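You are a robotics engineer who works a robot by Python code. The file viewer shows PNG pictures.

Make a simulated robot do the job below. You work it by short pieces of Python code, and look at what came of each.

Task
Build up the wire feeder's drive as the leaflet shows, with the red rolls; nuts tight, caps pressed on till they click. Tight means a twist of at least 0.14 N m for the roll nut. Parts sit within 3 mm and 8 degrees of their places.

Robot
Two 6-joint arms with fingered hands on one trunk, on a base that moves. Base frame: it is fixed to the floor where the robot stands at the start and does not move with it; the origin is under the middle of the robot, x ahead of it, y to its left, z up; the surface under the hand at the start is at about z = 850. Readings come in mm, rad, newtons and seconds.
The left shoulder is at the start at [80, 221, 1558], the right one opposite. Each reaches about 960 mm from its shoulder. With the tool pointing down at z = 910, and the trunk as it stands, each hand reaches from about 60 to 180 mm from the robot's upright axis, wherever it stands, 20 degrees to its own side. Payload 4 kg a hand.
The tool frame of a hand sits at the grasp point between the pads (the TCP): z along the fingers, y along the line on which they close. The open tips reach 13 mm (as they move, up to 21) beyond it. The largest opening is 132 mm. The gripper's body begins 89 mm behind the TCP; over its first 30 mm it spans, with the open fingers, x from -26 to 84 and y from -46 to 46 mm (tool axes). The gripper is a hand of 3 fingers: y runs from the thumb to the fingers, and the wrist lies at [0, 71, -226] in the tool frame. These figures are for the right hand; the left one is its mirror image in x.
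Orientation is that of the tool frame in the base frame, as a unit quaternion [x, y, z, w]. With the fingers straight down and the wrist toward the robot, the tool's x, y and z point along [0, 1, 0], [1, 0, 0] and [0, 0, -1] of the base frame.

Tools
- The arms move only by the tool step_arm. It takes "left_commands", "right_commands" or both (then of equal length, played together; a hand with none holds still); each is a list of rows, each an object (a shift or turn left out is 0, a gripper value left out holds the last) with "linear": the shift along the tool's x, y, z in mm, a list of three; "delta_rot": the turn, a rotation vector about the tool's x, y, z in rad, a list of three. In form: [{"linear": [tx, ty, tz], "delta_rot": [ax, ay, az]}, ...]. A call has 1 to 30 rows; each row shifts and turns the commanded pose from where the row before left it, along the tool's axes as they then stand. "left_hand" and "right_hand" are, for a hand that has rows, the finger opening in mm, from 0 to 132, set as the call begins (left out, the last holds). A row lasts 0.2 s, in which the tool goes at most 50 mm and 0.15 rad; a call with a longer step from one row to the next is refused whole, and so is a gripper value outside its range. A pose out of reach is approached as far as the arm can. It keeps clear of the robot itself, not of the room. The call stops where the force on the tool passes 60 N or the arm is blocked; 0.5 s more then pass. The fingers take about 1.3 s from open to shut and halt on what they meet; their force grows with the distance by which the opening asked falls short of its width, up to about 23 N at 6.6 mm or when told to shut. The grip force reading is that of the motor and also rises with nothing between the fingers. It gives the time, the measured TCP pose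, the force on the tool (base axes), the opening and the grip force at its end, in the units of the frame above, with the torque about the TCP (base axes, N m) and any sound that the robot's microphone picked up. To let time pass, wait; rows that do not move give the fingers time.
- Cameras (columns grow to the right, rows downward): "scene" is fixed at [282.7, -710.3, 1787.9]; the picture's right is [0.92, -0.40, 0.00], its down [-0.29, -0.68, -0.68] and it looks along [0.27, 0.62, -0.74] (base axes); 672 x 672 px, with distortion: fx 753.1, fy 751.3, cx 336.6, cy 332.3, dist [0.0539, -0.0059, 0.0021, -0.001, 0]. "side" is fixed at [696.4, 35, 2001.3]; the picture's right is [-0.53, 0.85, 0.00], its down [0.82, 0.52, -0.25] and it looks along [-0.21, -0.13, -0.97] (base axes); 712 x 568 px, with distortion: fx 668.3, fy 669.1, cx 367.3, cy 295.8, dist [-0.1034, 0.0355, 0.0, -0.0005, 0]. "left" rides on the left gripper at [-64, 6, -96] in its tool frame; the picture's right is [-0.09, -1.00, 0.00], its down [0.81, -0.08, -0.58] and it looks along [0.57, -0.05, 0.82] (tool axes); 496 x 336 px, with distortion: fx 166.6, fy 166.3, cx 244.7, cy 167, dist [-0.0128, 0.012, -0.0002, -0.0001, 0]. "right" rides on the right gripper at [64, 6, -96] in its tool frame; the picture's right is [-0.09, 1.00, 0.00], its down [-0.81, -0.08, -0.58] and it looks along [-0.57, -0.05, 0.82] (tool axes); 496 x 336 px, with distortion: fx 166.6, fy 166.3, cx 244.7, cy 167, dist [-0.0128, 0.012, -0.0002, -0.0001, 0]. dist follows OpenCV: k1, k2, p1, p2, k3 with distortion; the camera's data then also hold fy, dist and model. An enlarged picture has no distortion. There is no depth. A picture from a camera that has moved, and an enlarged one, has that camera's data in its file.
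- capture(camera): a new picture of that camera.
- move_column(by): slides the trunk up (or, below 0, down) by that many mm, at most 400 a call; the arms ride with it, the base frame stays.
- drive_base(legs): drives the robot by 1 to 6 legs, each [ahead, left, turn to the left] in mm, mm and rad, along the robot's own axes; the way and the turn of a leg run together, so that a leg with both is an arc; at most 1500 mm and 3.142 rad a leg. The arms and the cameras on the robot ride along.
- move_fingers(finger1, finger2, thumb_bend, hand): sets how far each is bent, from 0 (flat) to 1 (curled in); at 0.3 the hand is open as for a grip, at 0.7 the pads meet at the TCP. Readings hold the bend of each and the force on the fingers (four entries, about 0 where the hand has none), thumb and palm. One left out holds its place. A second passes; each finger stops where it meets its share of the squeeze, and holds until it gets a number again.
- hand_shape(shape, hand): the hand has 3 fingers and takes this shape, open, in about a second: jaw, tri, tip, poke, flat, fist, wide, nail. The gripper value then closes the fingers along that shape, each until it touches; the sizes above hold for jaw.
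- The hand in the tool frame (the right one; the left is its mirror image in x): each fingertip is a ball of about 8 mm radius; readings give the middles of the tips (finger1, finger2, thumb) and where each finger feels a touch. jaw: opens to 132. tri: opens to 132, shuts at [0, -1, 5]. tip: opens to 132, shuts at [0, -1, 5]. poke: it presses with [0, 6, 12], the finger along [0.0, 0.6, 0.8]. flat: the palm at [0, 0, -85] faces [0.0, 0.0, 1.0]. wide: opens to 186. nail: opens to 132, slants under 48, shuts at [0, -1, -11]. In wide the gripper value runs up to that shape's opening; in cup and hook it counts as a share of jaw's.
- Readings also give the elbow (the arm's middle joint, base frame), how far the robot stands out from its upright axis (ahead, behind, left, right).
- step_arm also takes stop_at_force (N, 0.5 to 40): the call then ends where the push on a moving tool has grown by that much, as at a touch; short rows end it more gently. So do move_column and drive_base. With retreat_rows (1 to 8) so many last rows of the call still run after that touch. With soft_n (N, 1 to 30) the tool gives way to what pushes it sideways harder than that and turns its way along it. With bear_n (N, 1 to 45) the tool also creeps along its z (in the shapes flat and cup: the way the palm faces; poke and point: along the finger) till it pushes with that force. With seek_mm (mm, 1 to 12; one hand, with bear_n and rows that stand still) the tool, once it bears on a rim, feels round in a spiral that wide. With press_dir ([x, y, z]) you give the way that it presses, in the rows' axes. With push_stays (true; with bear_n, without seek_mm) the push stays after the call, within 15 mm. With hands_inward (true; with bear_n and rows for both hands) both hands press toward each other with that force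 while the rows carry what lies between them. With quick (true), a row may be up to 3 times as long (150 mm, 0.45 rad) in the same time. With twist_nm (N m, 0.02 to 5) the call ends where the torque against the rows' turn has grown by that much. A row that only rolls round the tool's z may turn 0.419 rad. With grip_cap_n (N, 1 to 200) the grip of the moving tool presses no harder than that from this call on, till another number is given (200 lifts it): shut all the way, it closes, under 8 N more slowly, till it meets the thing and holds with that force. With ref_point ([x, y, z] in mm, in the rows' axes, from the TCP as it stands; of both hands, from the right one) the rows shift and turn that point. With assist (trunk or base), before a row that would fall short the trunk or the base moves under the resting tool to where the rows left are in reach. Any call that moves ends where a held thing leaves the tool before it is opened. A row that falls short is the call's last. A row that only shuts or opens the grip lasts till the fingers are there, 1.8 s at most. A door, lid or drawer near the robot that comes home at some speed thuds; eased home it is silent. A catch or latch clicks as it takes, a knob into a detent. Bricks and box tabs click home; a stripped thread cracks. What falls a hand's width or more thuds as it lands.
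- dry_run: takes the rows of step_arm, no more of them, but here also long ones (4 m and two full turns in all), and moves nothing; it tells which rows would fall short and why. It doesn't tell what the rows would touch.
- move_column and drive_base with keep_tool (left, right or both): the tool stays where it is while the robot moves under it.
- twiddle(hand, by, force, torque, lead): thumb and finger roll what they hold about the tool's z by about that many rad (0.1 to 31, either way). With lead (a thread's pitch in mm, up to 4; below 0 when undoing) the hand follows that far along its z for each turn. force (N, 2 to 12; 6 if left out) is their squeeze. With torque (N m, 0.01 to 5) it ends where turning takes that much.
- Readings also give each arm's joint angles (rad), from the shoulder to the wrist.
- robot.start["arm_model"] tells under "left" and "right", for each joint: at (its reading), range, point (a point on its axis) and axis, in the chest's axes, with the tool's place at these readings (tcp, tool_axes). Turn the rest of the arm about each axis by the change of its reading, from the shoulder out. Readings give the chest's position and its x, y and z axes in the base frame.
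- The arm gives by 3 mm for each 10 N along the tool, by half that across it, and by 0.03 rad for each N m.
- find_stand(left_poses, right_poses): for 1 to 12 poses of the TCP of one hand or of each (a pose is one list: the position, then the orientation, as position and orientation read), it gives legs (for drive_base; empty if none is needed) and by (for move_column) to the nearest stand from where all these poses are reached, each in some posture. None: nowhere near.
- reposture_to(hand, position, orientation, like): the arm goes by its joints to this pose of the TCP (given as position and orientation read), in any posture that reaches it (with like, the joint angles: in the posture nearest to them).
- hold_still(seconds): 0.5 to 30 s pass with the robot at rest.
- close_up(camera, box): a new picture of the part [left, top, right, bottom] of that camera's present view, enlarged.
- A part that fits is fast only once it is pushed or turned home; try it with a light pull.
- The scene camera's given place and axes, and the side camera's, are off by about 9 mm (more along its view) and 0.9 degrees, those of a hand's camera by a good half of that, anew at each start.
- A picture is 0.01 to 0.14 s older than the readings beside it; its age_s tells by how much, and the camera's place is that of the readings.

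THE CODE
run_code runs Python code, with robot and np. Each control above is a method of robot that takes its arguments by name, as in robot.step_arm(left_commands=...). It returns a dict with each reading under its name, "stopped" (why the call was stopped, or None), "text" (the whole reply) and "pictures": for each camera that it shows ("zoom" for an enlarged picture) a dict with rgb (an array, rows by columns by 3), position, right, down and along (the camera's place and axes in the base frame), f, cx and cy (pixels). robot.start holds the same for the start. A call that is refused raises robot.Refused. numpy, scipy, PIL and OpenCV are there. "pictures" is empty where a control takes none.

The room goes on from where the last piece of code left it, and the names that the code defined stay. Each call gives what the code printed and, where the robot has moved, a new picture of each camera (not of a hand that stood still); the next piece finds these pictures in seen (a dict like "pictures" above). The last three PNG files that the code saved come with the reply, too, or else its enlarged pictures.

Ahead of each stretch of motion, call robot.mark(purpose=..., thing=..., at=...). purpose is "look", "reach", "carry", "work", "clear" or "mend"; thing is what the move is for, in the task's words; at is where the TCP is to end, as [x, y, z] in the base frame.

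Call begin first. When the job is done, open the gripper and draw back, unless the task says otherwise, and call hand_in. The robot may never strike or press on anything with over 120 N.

Request:
begin()

```text
The code runs in /workdir/runs/start0.
clock: 0.0
left_position: [599.7, 218.5, 942.8]
left_orientation: [0.707, 0.707, 0.001, 0.0]
left_force: [-0.5, 0.5, -0.2]
left_ft_torque: [-0.01, 0.01, 0.02]
left_opening: 132.1
left_grip_force: 0.1
left_shape: jaw
left_bend: [0.3, 0.3, 0.3]
left_finger forces: [0.0, 0.1, 0.0, 0.1, 0.1, 0.1]
left_fingertips: [[-12.0, 74.0, 4.8], [12.2, 74.4, 4.9], [0.1, -74.7, 3.7]]
left_joint angles: [0.0, 0.677, 0.0, 0.649, 0.0, -2.021, 0.0]
left_elbow: [344.7, 218.8, 1289.0]
right_position: [417.5, -654.3, 940.9]
right_orientation: [0.707, 0.707, -0.001, 0.0]
right_force: [0.7, 0.3, 0.2]
right_ft_torque: [0.0, 0.0, -0.02]
right_opening: 132.0
right_grip_force: 0.1
right_shape: jaw
right_bend: [0.3, 0.3, 0.3]
right_finger forces: [0.1, 0.0, 0.1, 0.1, 0.0, 0.0]
right_fingertips: [[12.0, 74.2, 5.1], [-12.9, 73.5, 4.8], [0.4, -75.5, 5.1]]
right_joint angles: [0.82, 0.707, 0.0, 0.592, -0.501, -1.787, -0.805]
right_elbow: [268.0, -419.8, 1300.2]
trunk travel left (down, up): [-811.0, 29.0]
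robot x, y, heading: [2.3, 0.8, 0.003]
stands out: [725.0, 290.0, 291.0, 710.0]
chest position: [4.8, -2.0, 1558.4]
chest axes: [[1.0, 0.0, -0.0031], [0.0, 1.0, 0.0012], [0.0031, -0.0012, 1.0]]
at 0 s; pictures: scene, right, left, side
```

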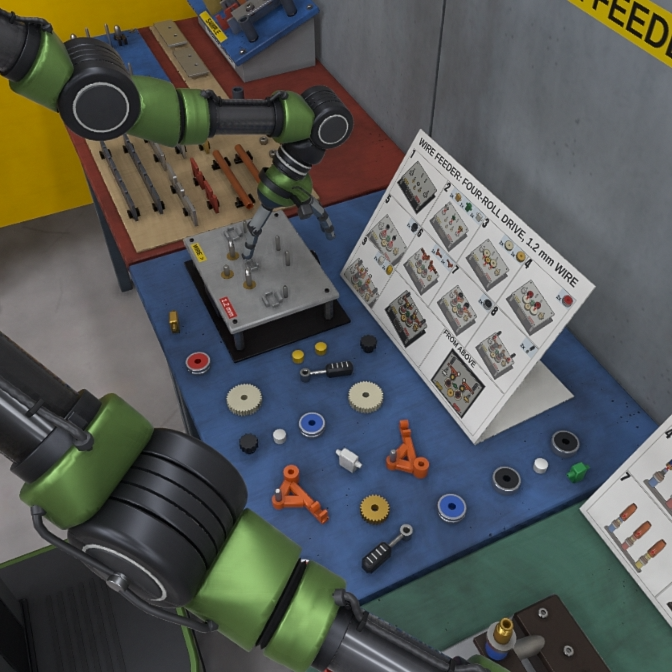

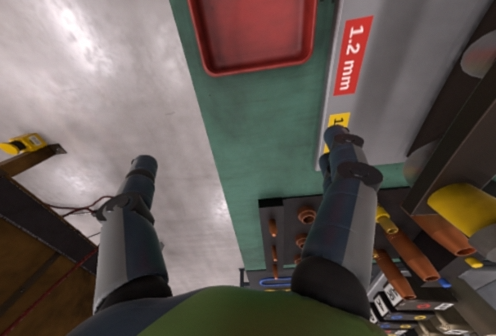

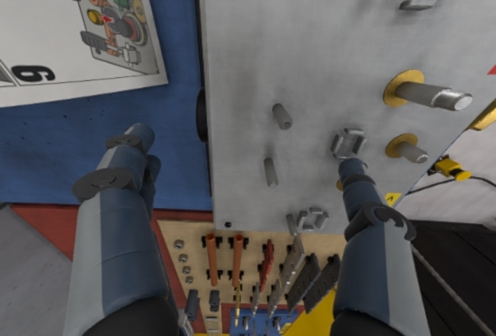

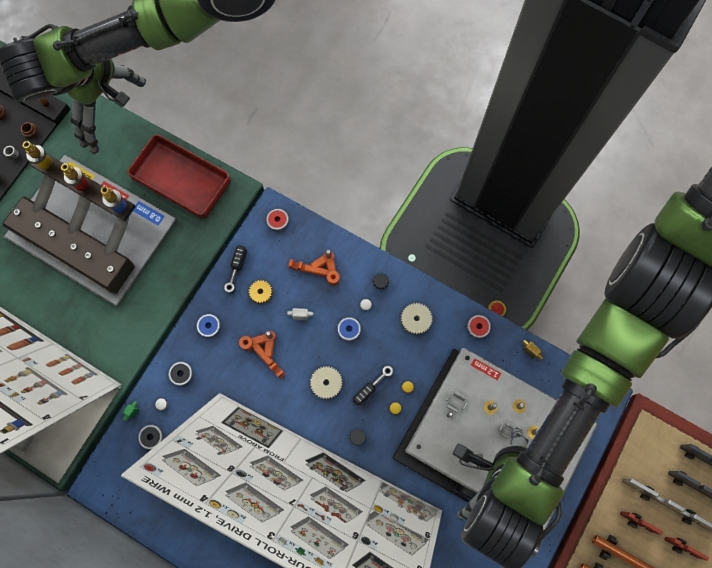

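```python
from PIL import Image
import cv2, os
def save(a,name):
    Image.fromarray(np.asarray(a).astype(np.uint8)).save(name)
print(robot.start.keys())
r=robot.close_up(camera="scene", box=[335,120,605,450])
print(r['pictures']['zoom']['rgb'].shape)
print(r['text'])
print({k:v for k,v in r['pictures']['zoom'].items() if k!='rgb'})
```

```text
dict_keys(['stopped', 'text', 'clock', 'left_position', 'left_orientation', 'left_force', 'left_ft_torque', 'left_opening', 'left_grip_force', 'left_shape', 'left_bend', 'left_finger forces', 'left_fingertips', 'left_joint angles', 'left_elbow', 'right_position', 'right_orientation', 'right_force', 'right_ft_torque', 'right_opening', 'right_grip_force', 'right_shape', 'right_bend', 'right_finger forces', 'right_fingertips', 'right_joint angles', 'right_elbow', 'trunk travel left (down, up)', 'robot x, y, heading', 'stands out', 'chest position', 'chest axes', 'pictures', 'arm_model'])
(672, 672, 3)
2.04 times; it has an f, cx and cy of its own
{'position': array([ 282.7, -710.3, 1787.9]), 'right': array([ 0.9169, -0.3991,  0.    ]), 'down': array([-0.294 , -0.6754, -0.6763]), 'along': array([ 0.2699,  0.6201, -0.7366]), 'f': 1533.8, 'cx': 65.7, 'cy': 432.1, 'age_s': 0.043}
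at 0 s; pictures: 002_zoom.png
```

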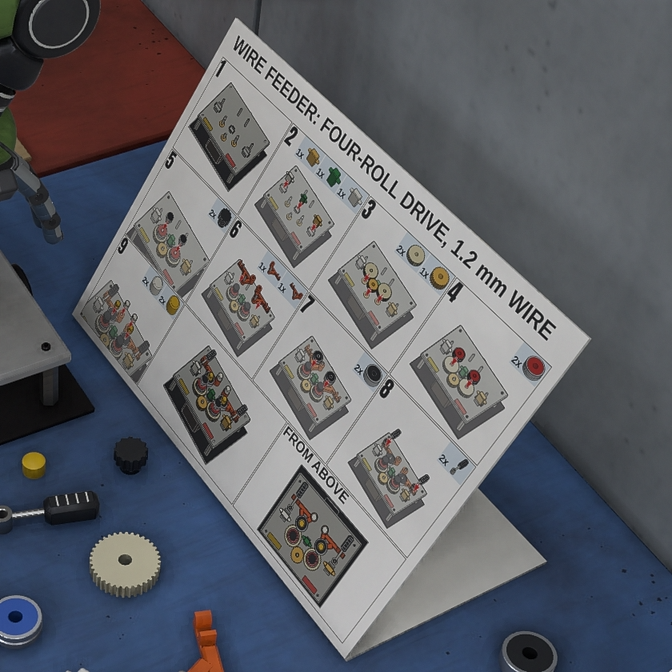

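```python
def ray(p,u,v):
    x=(u-p['cx'])/p['f']; y=(v-p['cy'])/p.get('fy',p['f'])
    if p.get('dist') is not None:
        K=np.array([[p['f'],0,p['cx']],[0,p.get('fy',p['f']),p['cy']],[0,0,1]])
        x,y=cv2.undistortPoints(np.array([[[u,v]]],float),K,np.array(p['dist'],float))[0,0]
    d=np.array(p['right'])*x+np.array(p['down'])*y+np.array(p['along'])
    return np.array(p['position'],float),d/np.linalg.norm(d)
def onz(p,u,v,z):
    o,d=ray(p,u,v); return o+d*(z-o[2])/d[2]
def proj(p,P):
    P=np.asarray(P,float); d=P-np.array(p['position'])
    X=d@np.array(p['right']);Y=d@np.array(p['down']);Z=d@np.array(p['along'])
    x=X/Z;y=Y/Z
    if p.get('dist') is not None:
        k1,k2,p1,p2,k3=p['dist']; r2=x*x+y*y; s=1+k1*r2+k2*r2*r2+k3*r2**3
        x,y=x*s+2*p1*x*y+p2*(r2+2*x*x), y*s+p1*(r2+2*y*y)+2*p2*x*y
    return np.stack([p['cx']+p['f']*x,p['cy']+p.get('fy',p['f'])*y],-1)
def tri(obs):
    A=np.zeros((3,3));b=np.zeros(3)
    for p,u,v in obs:
        o,d=ray(p,u,v);M=np.eye(3)-np.outer(d,d);A+=M;b+=M@o
    P=np.linalg.solve(A,b)
    return P,[float(np.linalg.norm(np.cross(P-ray(*x)[0],ray(*x)[1]))) for x in obs]
S0=robot.start['pictures']
print({k:v for k,v in S0['scene'].items() if k!='rgb'})
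print({k:v for k,v in S0['left'].items() if k!='rgb'})
z=r['pictures']['zoom']
corn=np.array([[236,17],[591,339],[346,659],[72,317]],float)
cn=(corn-[z['cx'],z['cy']])/z['f']
W,H=2400,1800
Hm=cv2.getPerspectiveTransform(np.float32([[0,0],[W,0],[W,H],[0,H]]),np.float32(cn*1000))
gx,gy=np.meshgrid(np.arange(W),np.arange(H))
q=np.stack([gx,gy,np.ones_like(gx)],-1)@Hm.T
nx=q[...,0]/q[...,2]/1000; ny=q[...,1]/q[...,2]/1000
acc=np.zeros((H,W,3));wt=np.zeros((H,W))
for l in range(335,600,70):
  for t in range(120,450,70):
    p=robot.close_up(camera='scene',box=[l,t,l+112,t+112])['pictures']['zoom']
    mx=(nx*p['f']+p['cx']).astype(np.float32);my=(ny*p['f']+p['cy']).astype(np.float32)
    ok=(mx>2)&(mx<669)&(my>2)&(my<669)
    if ok.any():
        im=cv2.remap(p['rgb'],mx,my,cv2.INTER_CUBIC)
        acc[ok]+=im[ok];wt[ok]+=1
leaf=(acc/np.maximum(wt,1)[...,None]).clip(0,255).astype(np.uint8)
save(leaf,'leaf.png')
save(leaf[150:1300,:1250],'leafA.png');save(leaf[150:1300,1150:],'leafB.png')
```

```text
{'position': array([ 282.7, -710.3, 1787.9]), 'right': array([ 0.9169, -0.3991,  0.    ]), 'down': array([-0.294 , -0.6754, -0.6763]), 'along': array([ 0.2699,  0.6201, -0.7366]), 'f': 753.1, 'cx': 336.6, 'cy': 332.3, 'fy': 751.3, 'dist': array([ 0.0539, -0.0059,  0.0021, -0.001 ,  0.    ]), 'model': 'radial', 'age_s': 0.043}
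{'position': array([ 606.8,  155.4, 1039.4]), 'right': array([-9.956e-01, -9.470e-02, -5.000e-04]), 'down': array([-0.0778,  0.8145,  0.5748]), 'along': array([-0.054 ,  0.5723, -0.8182]), 'f': 166.6, 'cx': 244.7, 'cy': 167.0, 'fy': 166.3, 'dist': array([-0.0128,  0.012 , -0.0002, -0.0001,  0.    ]), 'model': 'radial', 'age_s': 0.048}
at 0 s; pictures: leafA.png, leafB.png
```

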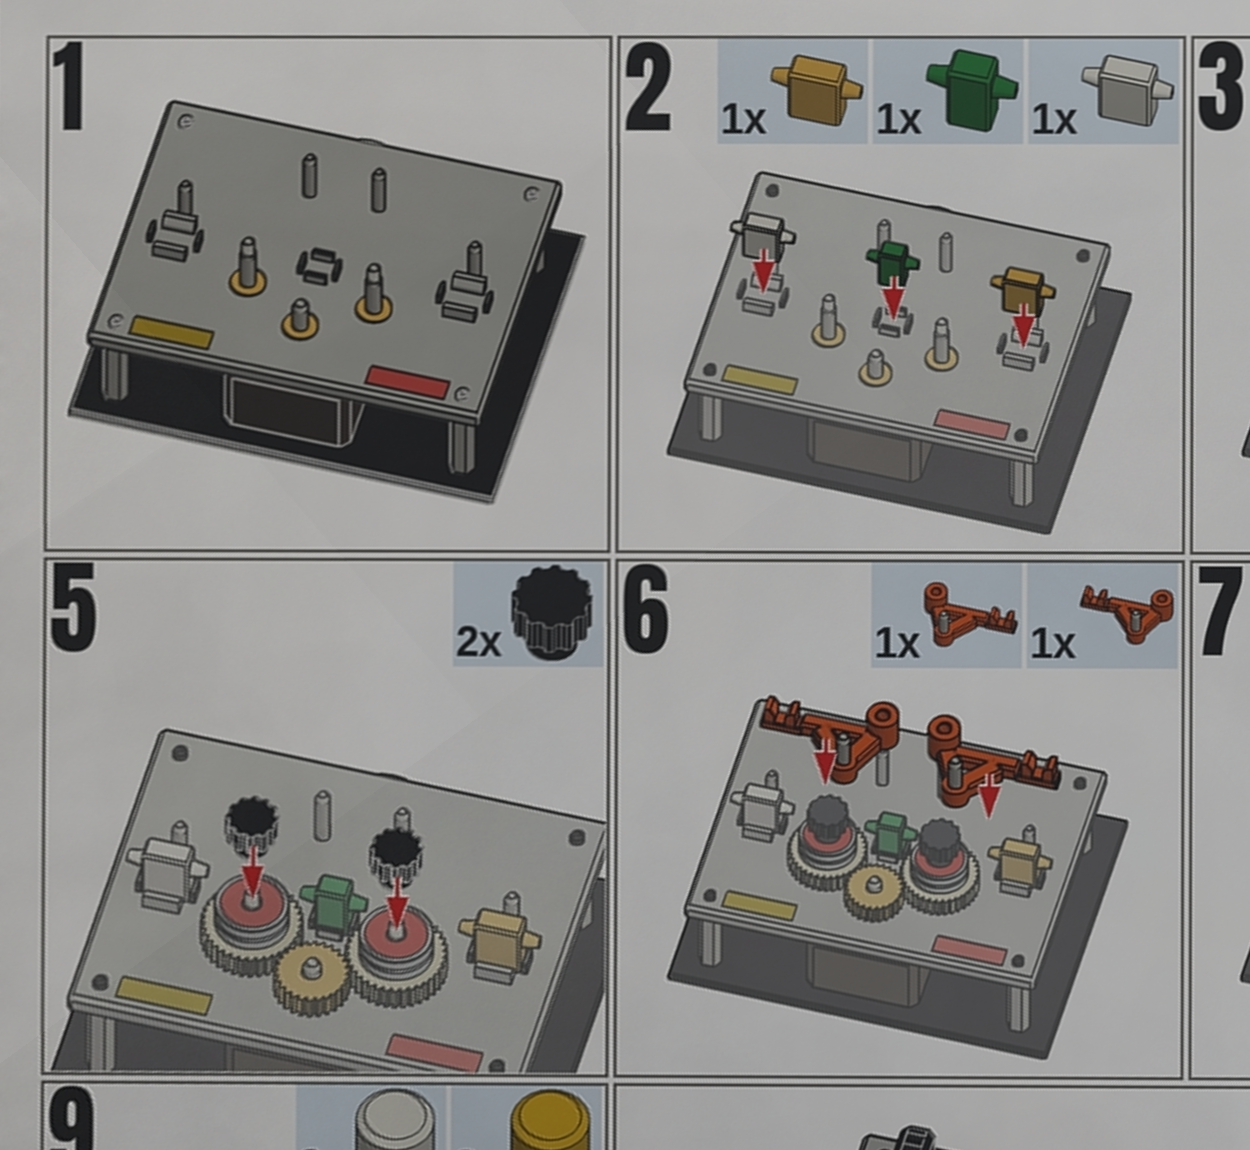

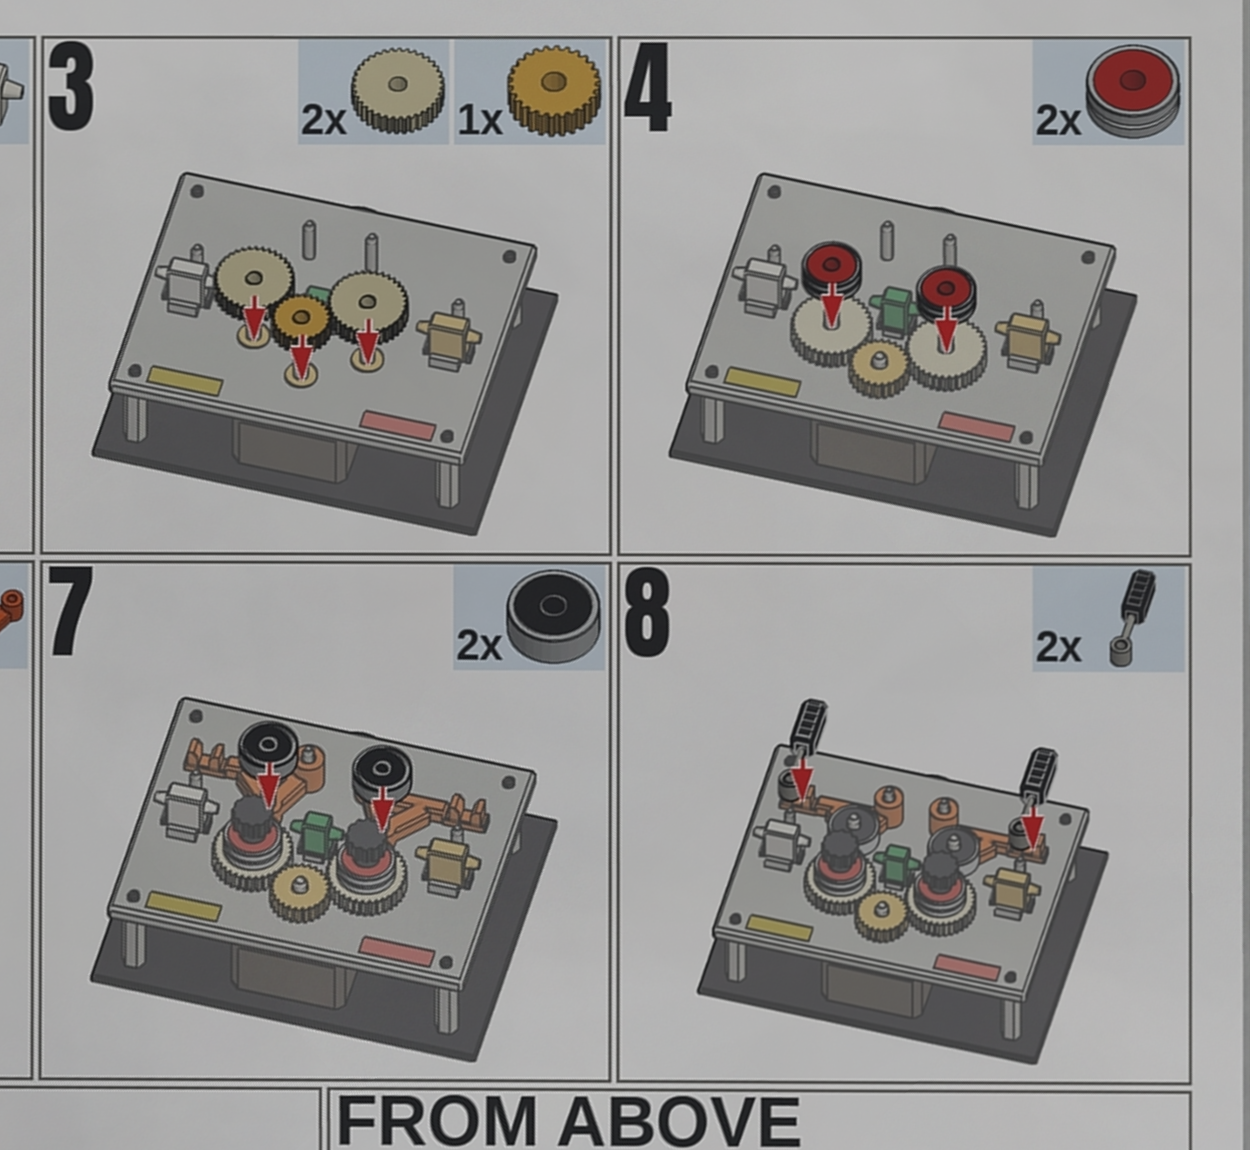

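```python
def up(a,s): return cv2.resize(a,None,fx=s,fy=s,interpolation=cv2.INTER_CUBIC)
save(up(leaf[1220:1780,30:630],2),'l9.png')
save(up(leaf[1220:1780,700:1400],2),'l10.png')
save(up(leaf[1220:1780,1550:2300],2),'l11.png')
```

```text
at 0 s; pictures: l9.png, l10.png, l11.png
```

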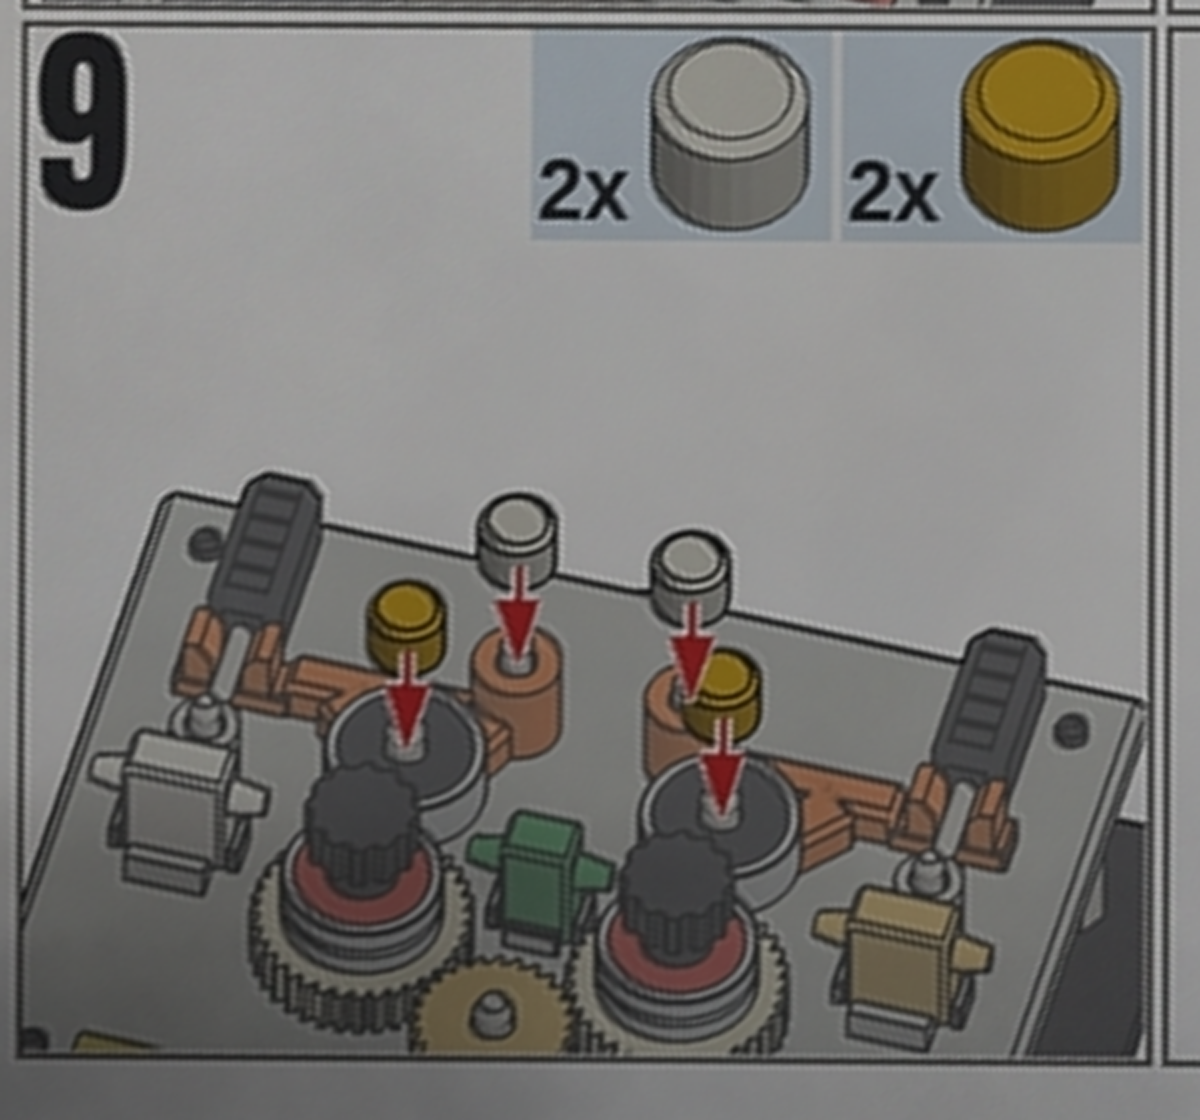

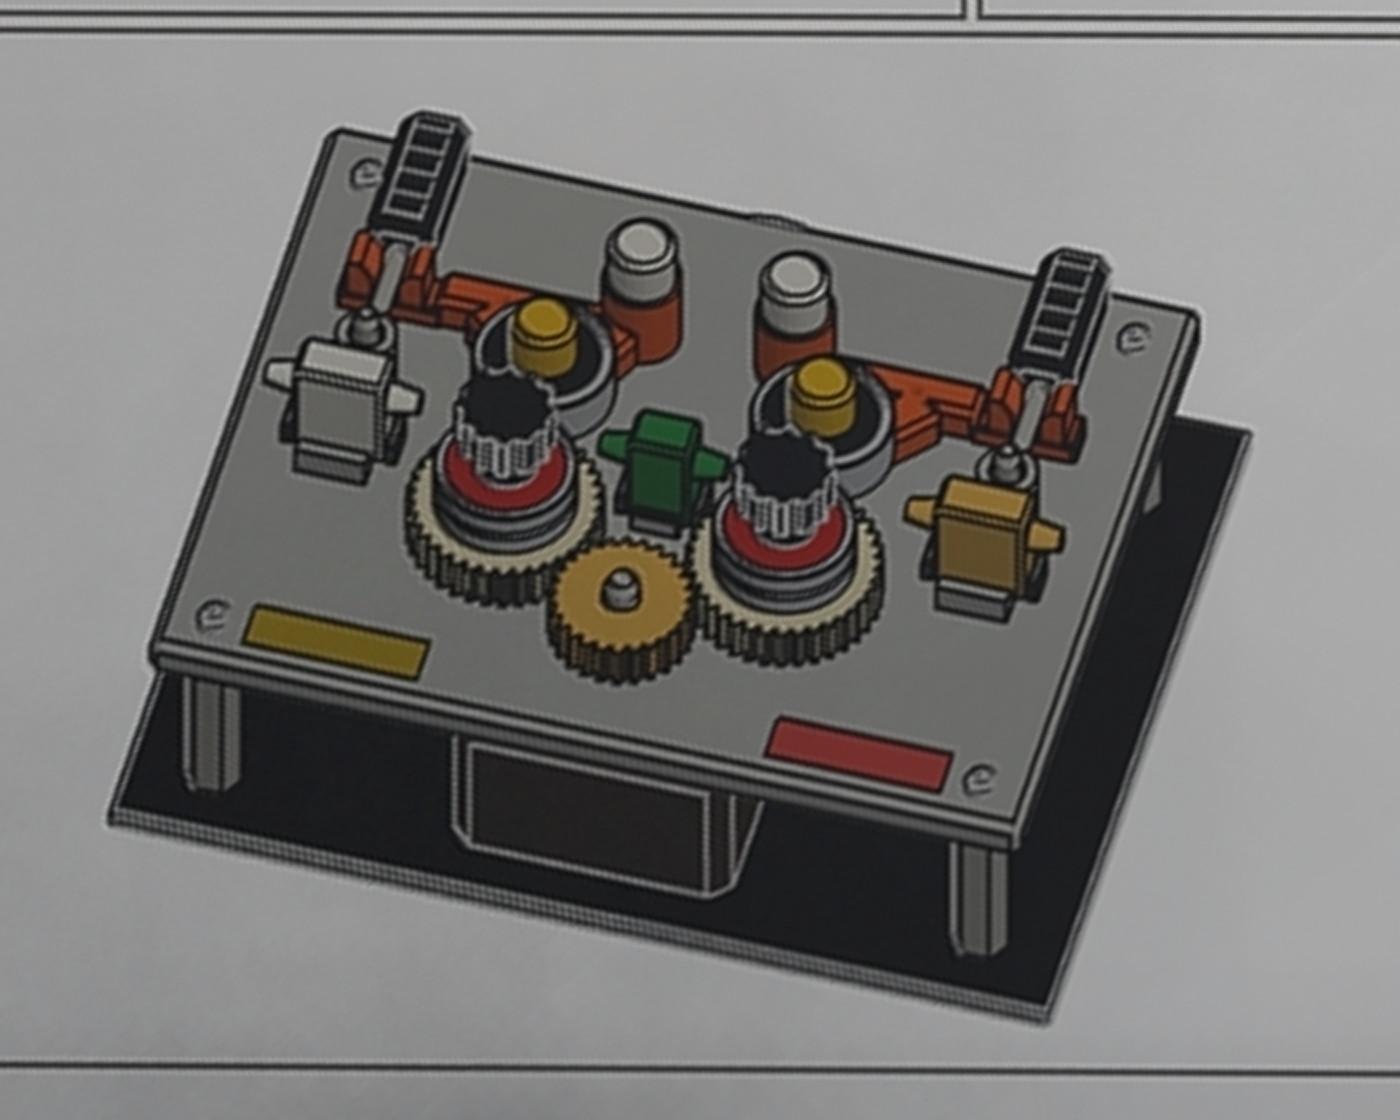

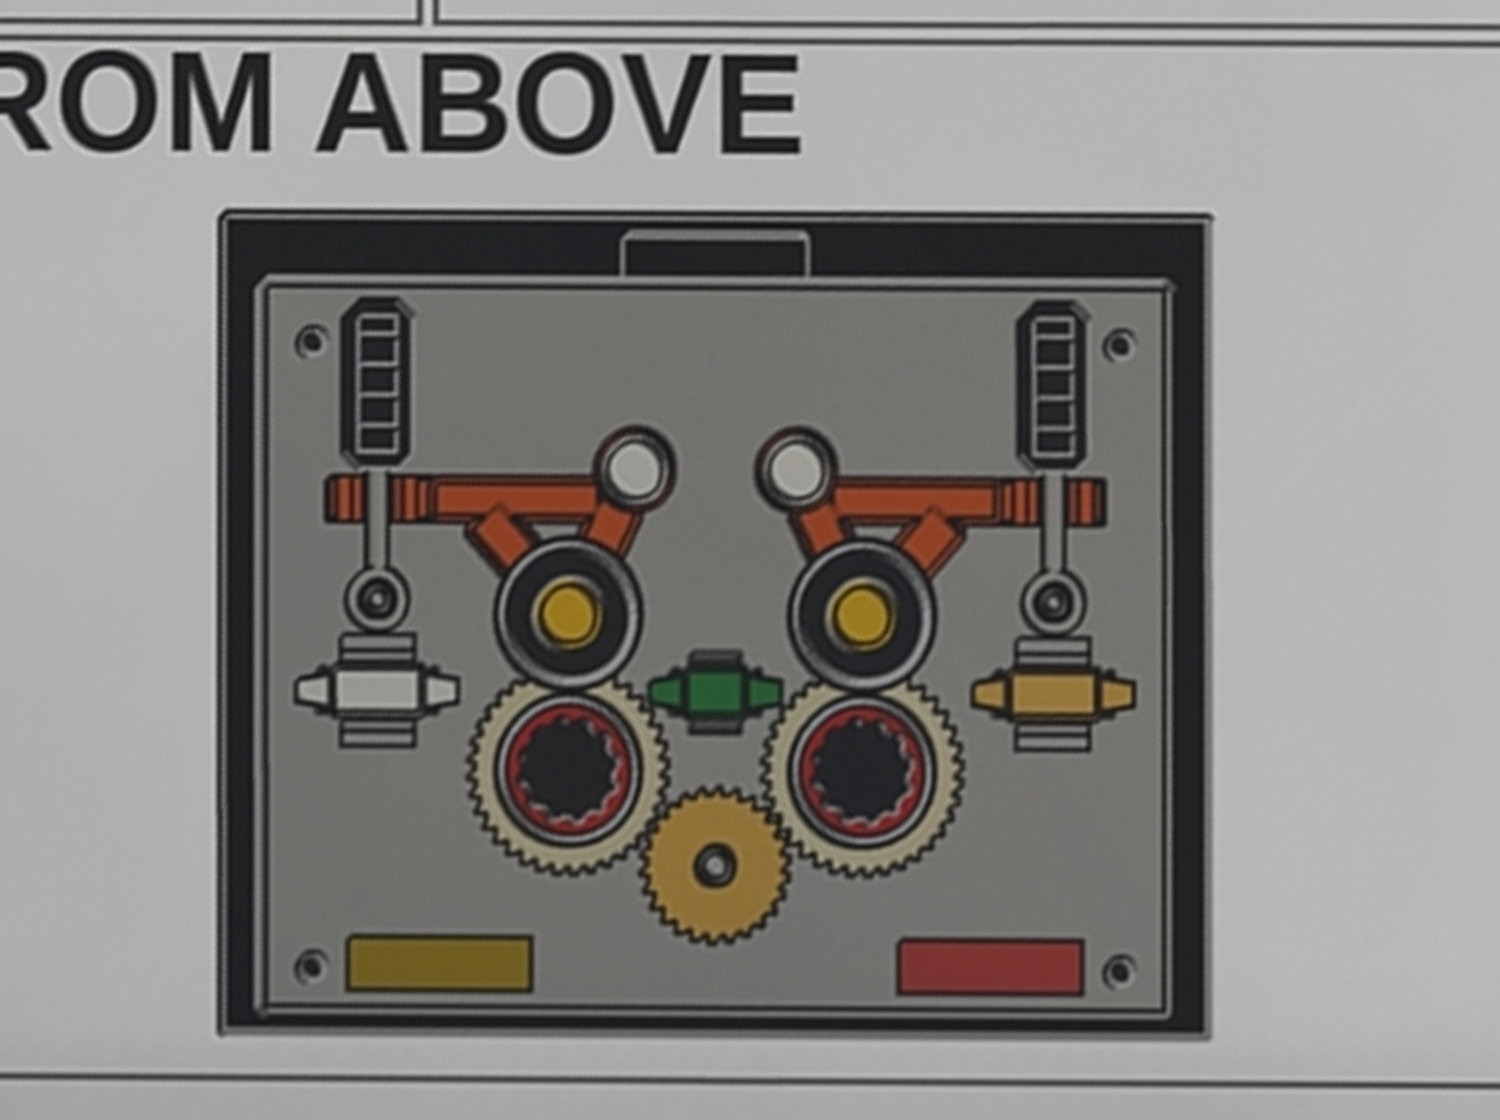

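```python
def zoom(cam,box,name=None,s=1):
    p=robot.close_up(camera=cam,box=[int(b) for b in box])['pictures']['zoom']
    if name: save(up(p['rgb'],s) if s!=1 else p['rgb'],name)
    return p
zA=zoom('scene',[180,200,355,375],'a.png',2)
zB=zoom('side',[385,330,585,500],'b.png',2)
zC=zoom('side',[110,195,450,470],'c.png',2)
print(zB['rgb'].shape)
```

```text
(571, 712, 3)
at 0 s; pictures: a.png, b.png, c.png
```

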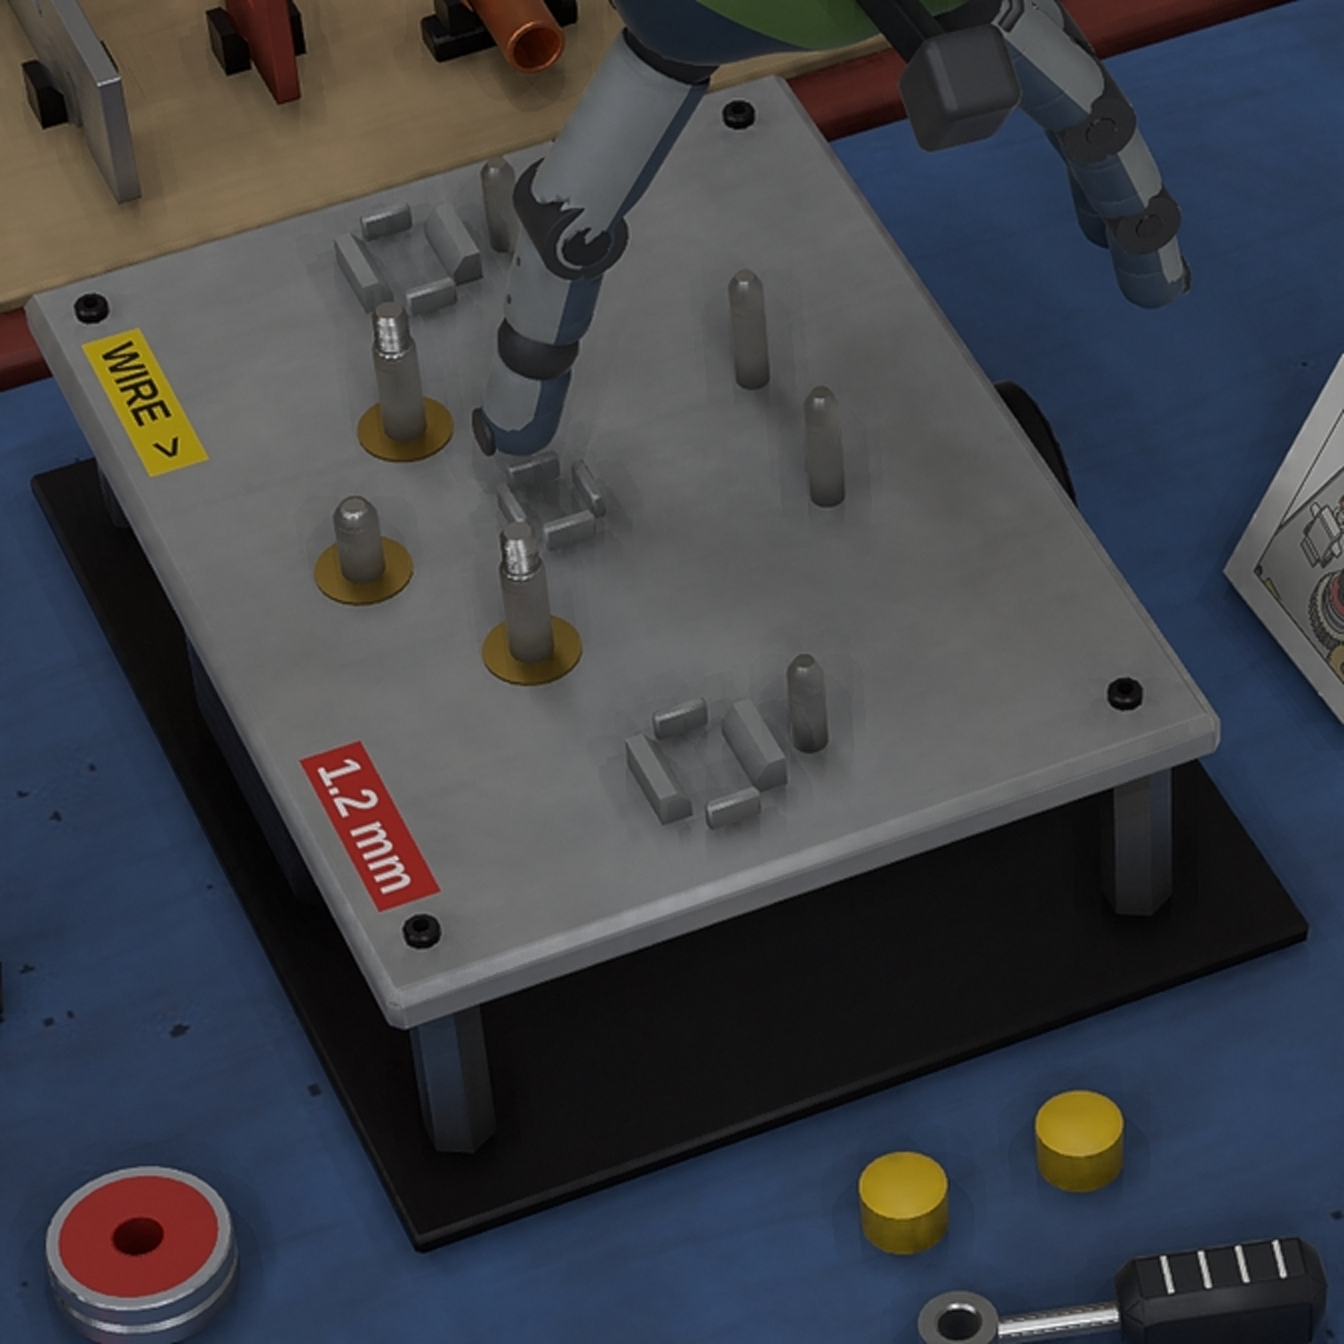

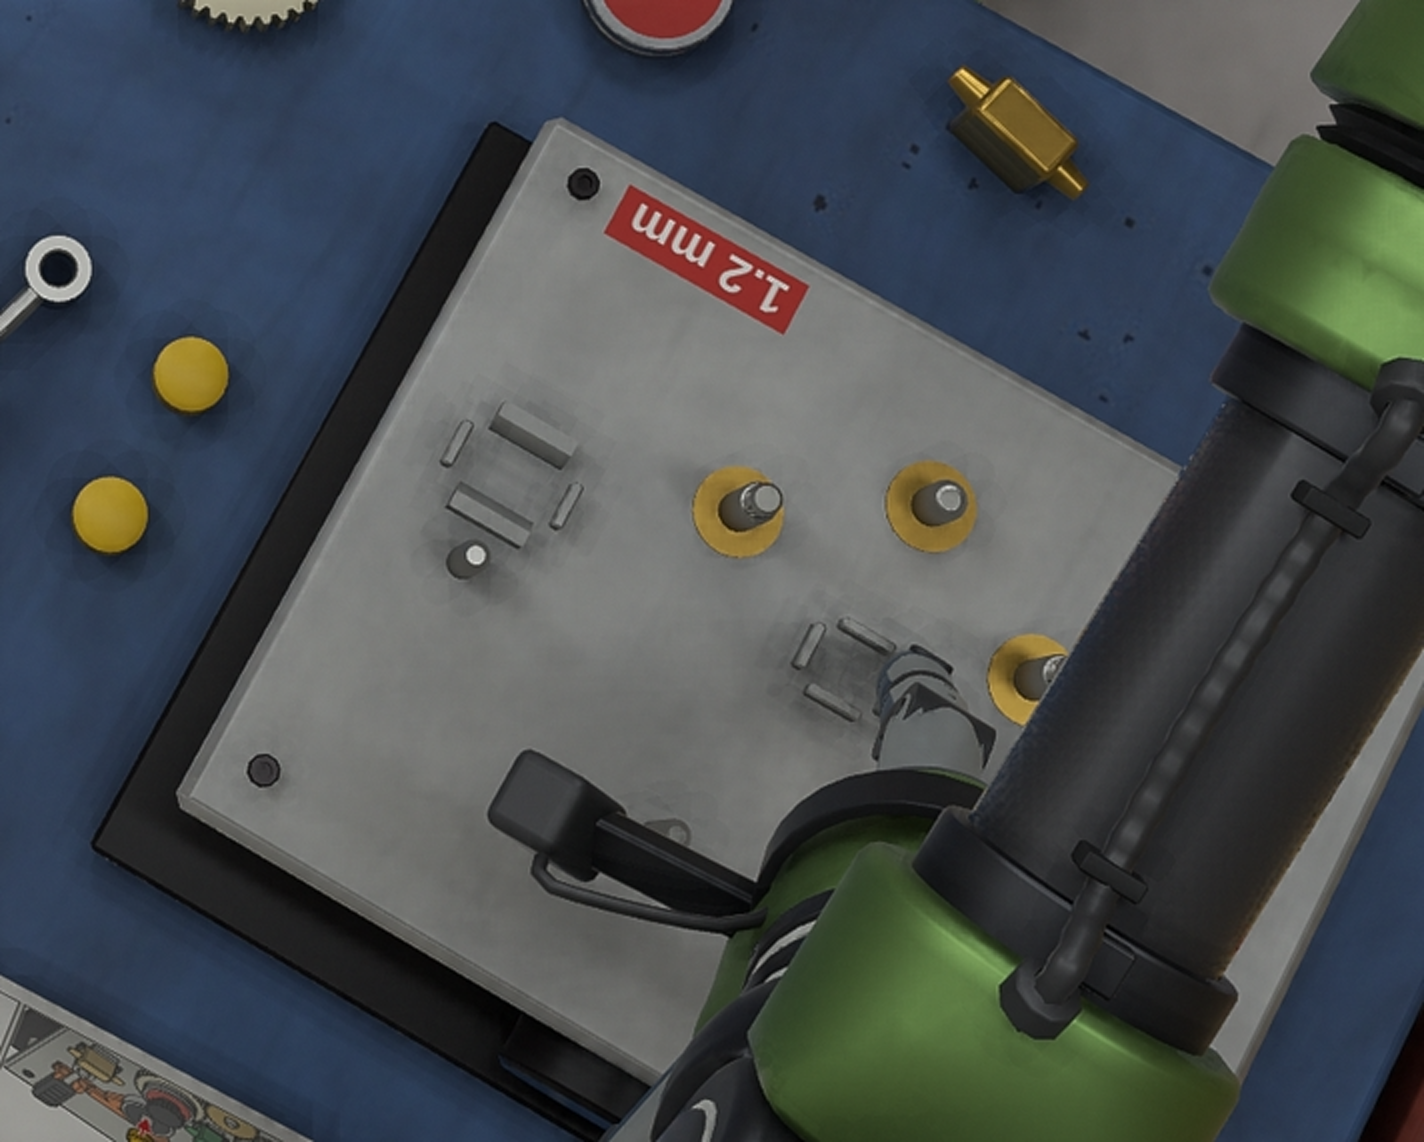

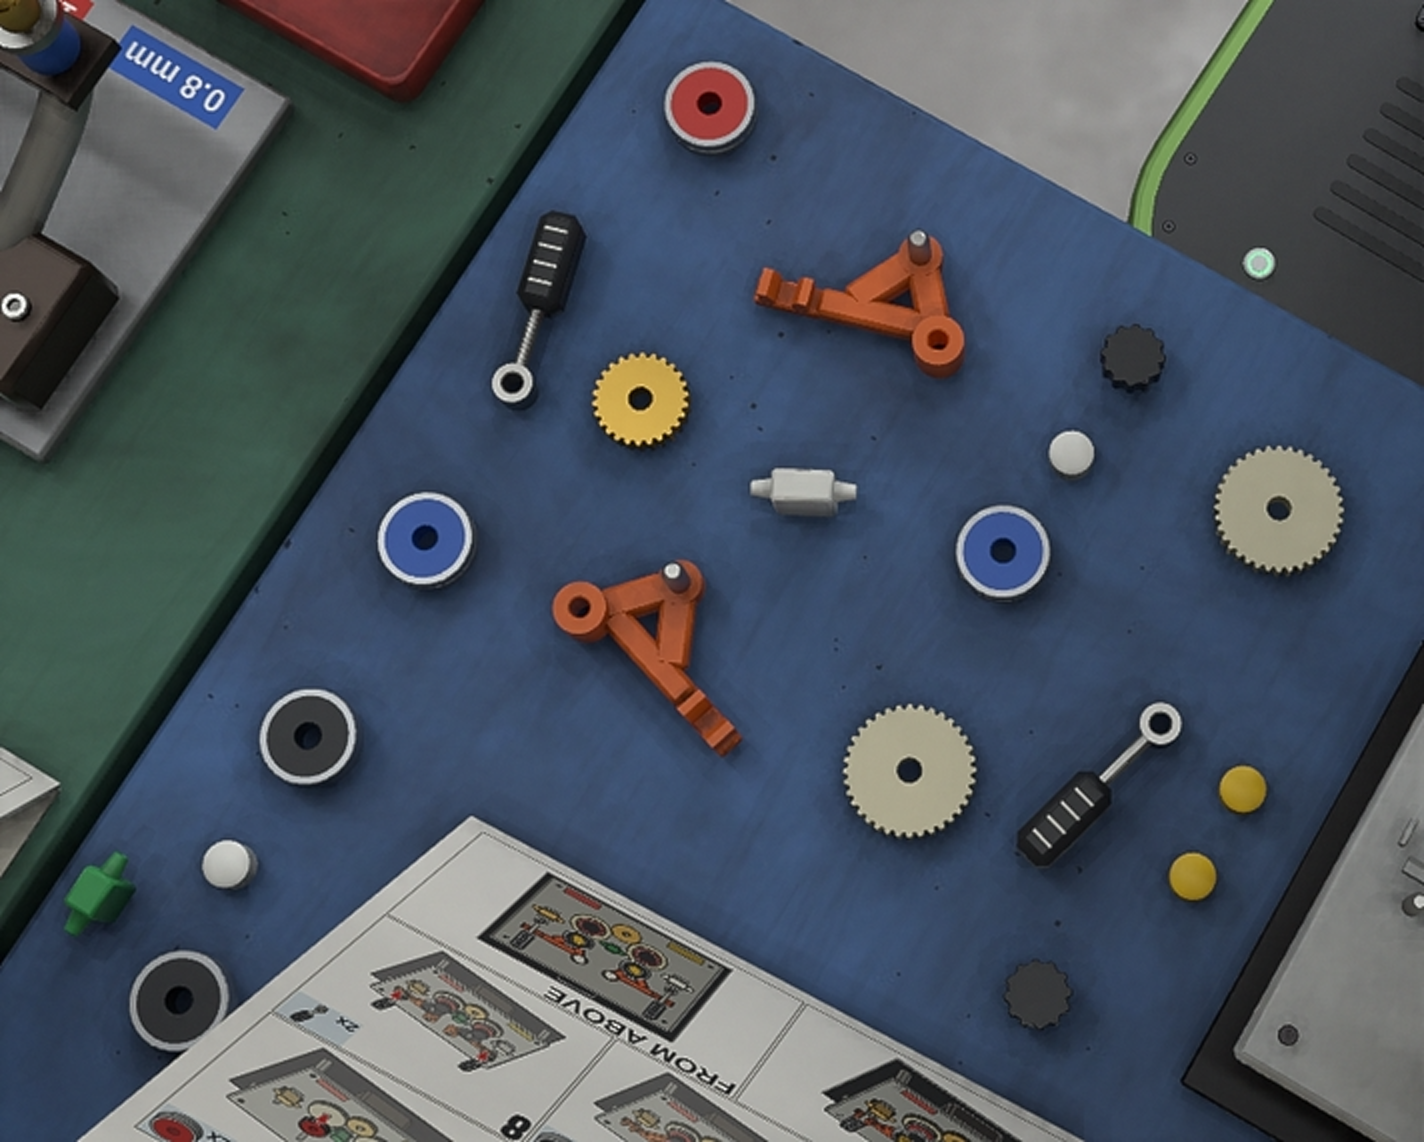

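```python
zD=zoom('scene',[160,300,410,550],'a.png',2)
zE=zoom('scene',[350,380,600,630],'b.png',2)
zF=zoom('left',[190,0,496,250],'c.png',3)
print(zF['rgb'].shape)
for k in ['left','right']:
    print(robot.start['arm_model'][k])
```

```text
(331, 496, 3)
{'at': [0.0007, 0.67666, 0.0, 0.64996, 0.00017, -2.02057, -0.00035], 'range': [[-1.8675, 1.8675], [-1.15192, 2.16421], [0.0, 0.0], [0.03491, 2.56563], [-2.86234, 2.86234], [-2.00713, 2.00713], [-3.00197, 3.00197]], 'point': [[74.9, 222.9, 103.7], [75.2, 222.7, 0.1], [145.9, 222.7, -87.4], [340.4, 222.6, -267.7], [437.6, 222.6, -330.7], [663.5, 222.7, -386.2], [618.9, 222.6, -440.2]], 'axis': [[-0.0031, 0.0012, 1.0], [0.0007, -1.0, 0.0012], [0.0, 0.0, 0.0], [0.0007, -1.0, 0.0012], [-0.9711, -0.0004, 0.2388], [0.0007, -1.0, 0.0014], [0.6373, 0.0015, 0.7706]], 'slides': [False, False, False, False, False, False, False], 'tcp': [594.4, 222.3, -612.3], 'tool_axes': [[-0.0004, 1.0, -0.0016], [1.0, 0.0004, 0.0071], [0.0071, -0.0016, -1.0]]}
{'at': [0.81996, 0.70633, 0.0, 0.59149, -0.50056, -1.78687, -0.80495], 'range': [[-1.8675, 1.8675], [-1.15192, 2.16421], [0.0, 0.0], [0.03491, 2.56563], [-2.86234, 2.86234], [-2.00713, 2.00713], [-3.00197, 3.00197]], 'point': [[74.9, -218.8, 104.3], [75.2, -218.9, 0.6], [125.3, -272.4, -84.7], [261.8, -418.3, -259.2], [326.9, -487.9, -324.9], [479.9, -651.8, -386.9], [435.2, -651.8, -440.8]], 'axis': [[0.0031, -0.0012, -1.0], [-0.7311, -0.6823, -0.0014], [0.0, 0.0, 0.0], [-0.7311, -0.6823, -0.0014], [0.6579, -0.7043, -0.2666], [-0.5546, -0.6926, 0.4612], [-0.6388, -0.0009, -0.7694]], 'slides': [False, False, False, False, False, False, False], 'tcp': [410.4, -652.0, -612.9], 'tool_axes': [[0.0001, 1.0, -0.0012], [1.0, 0.0, 0.0052], [0.0052, -0.0012, -1.0]]}
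at 0 s; pictures: a.png, b.png, c.png
```

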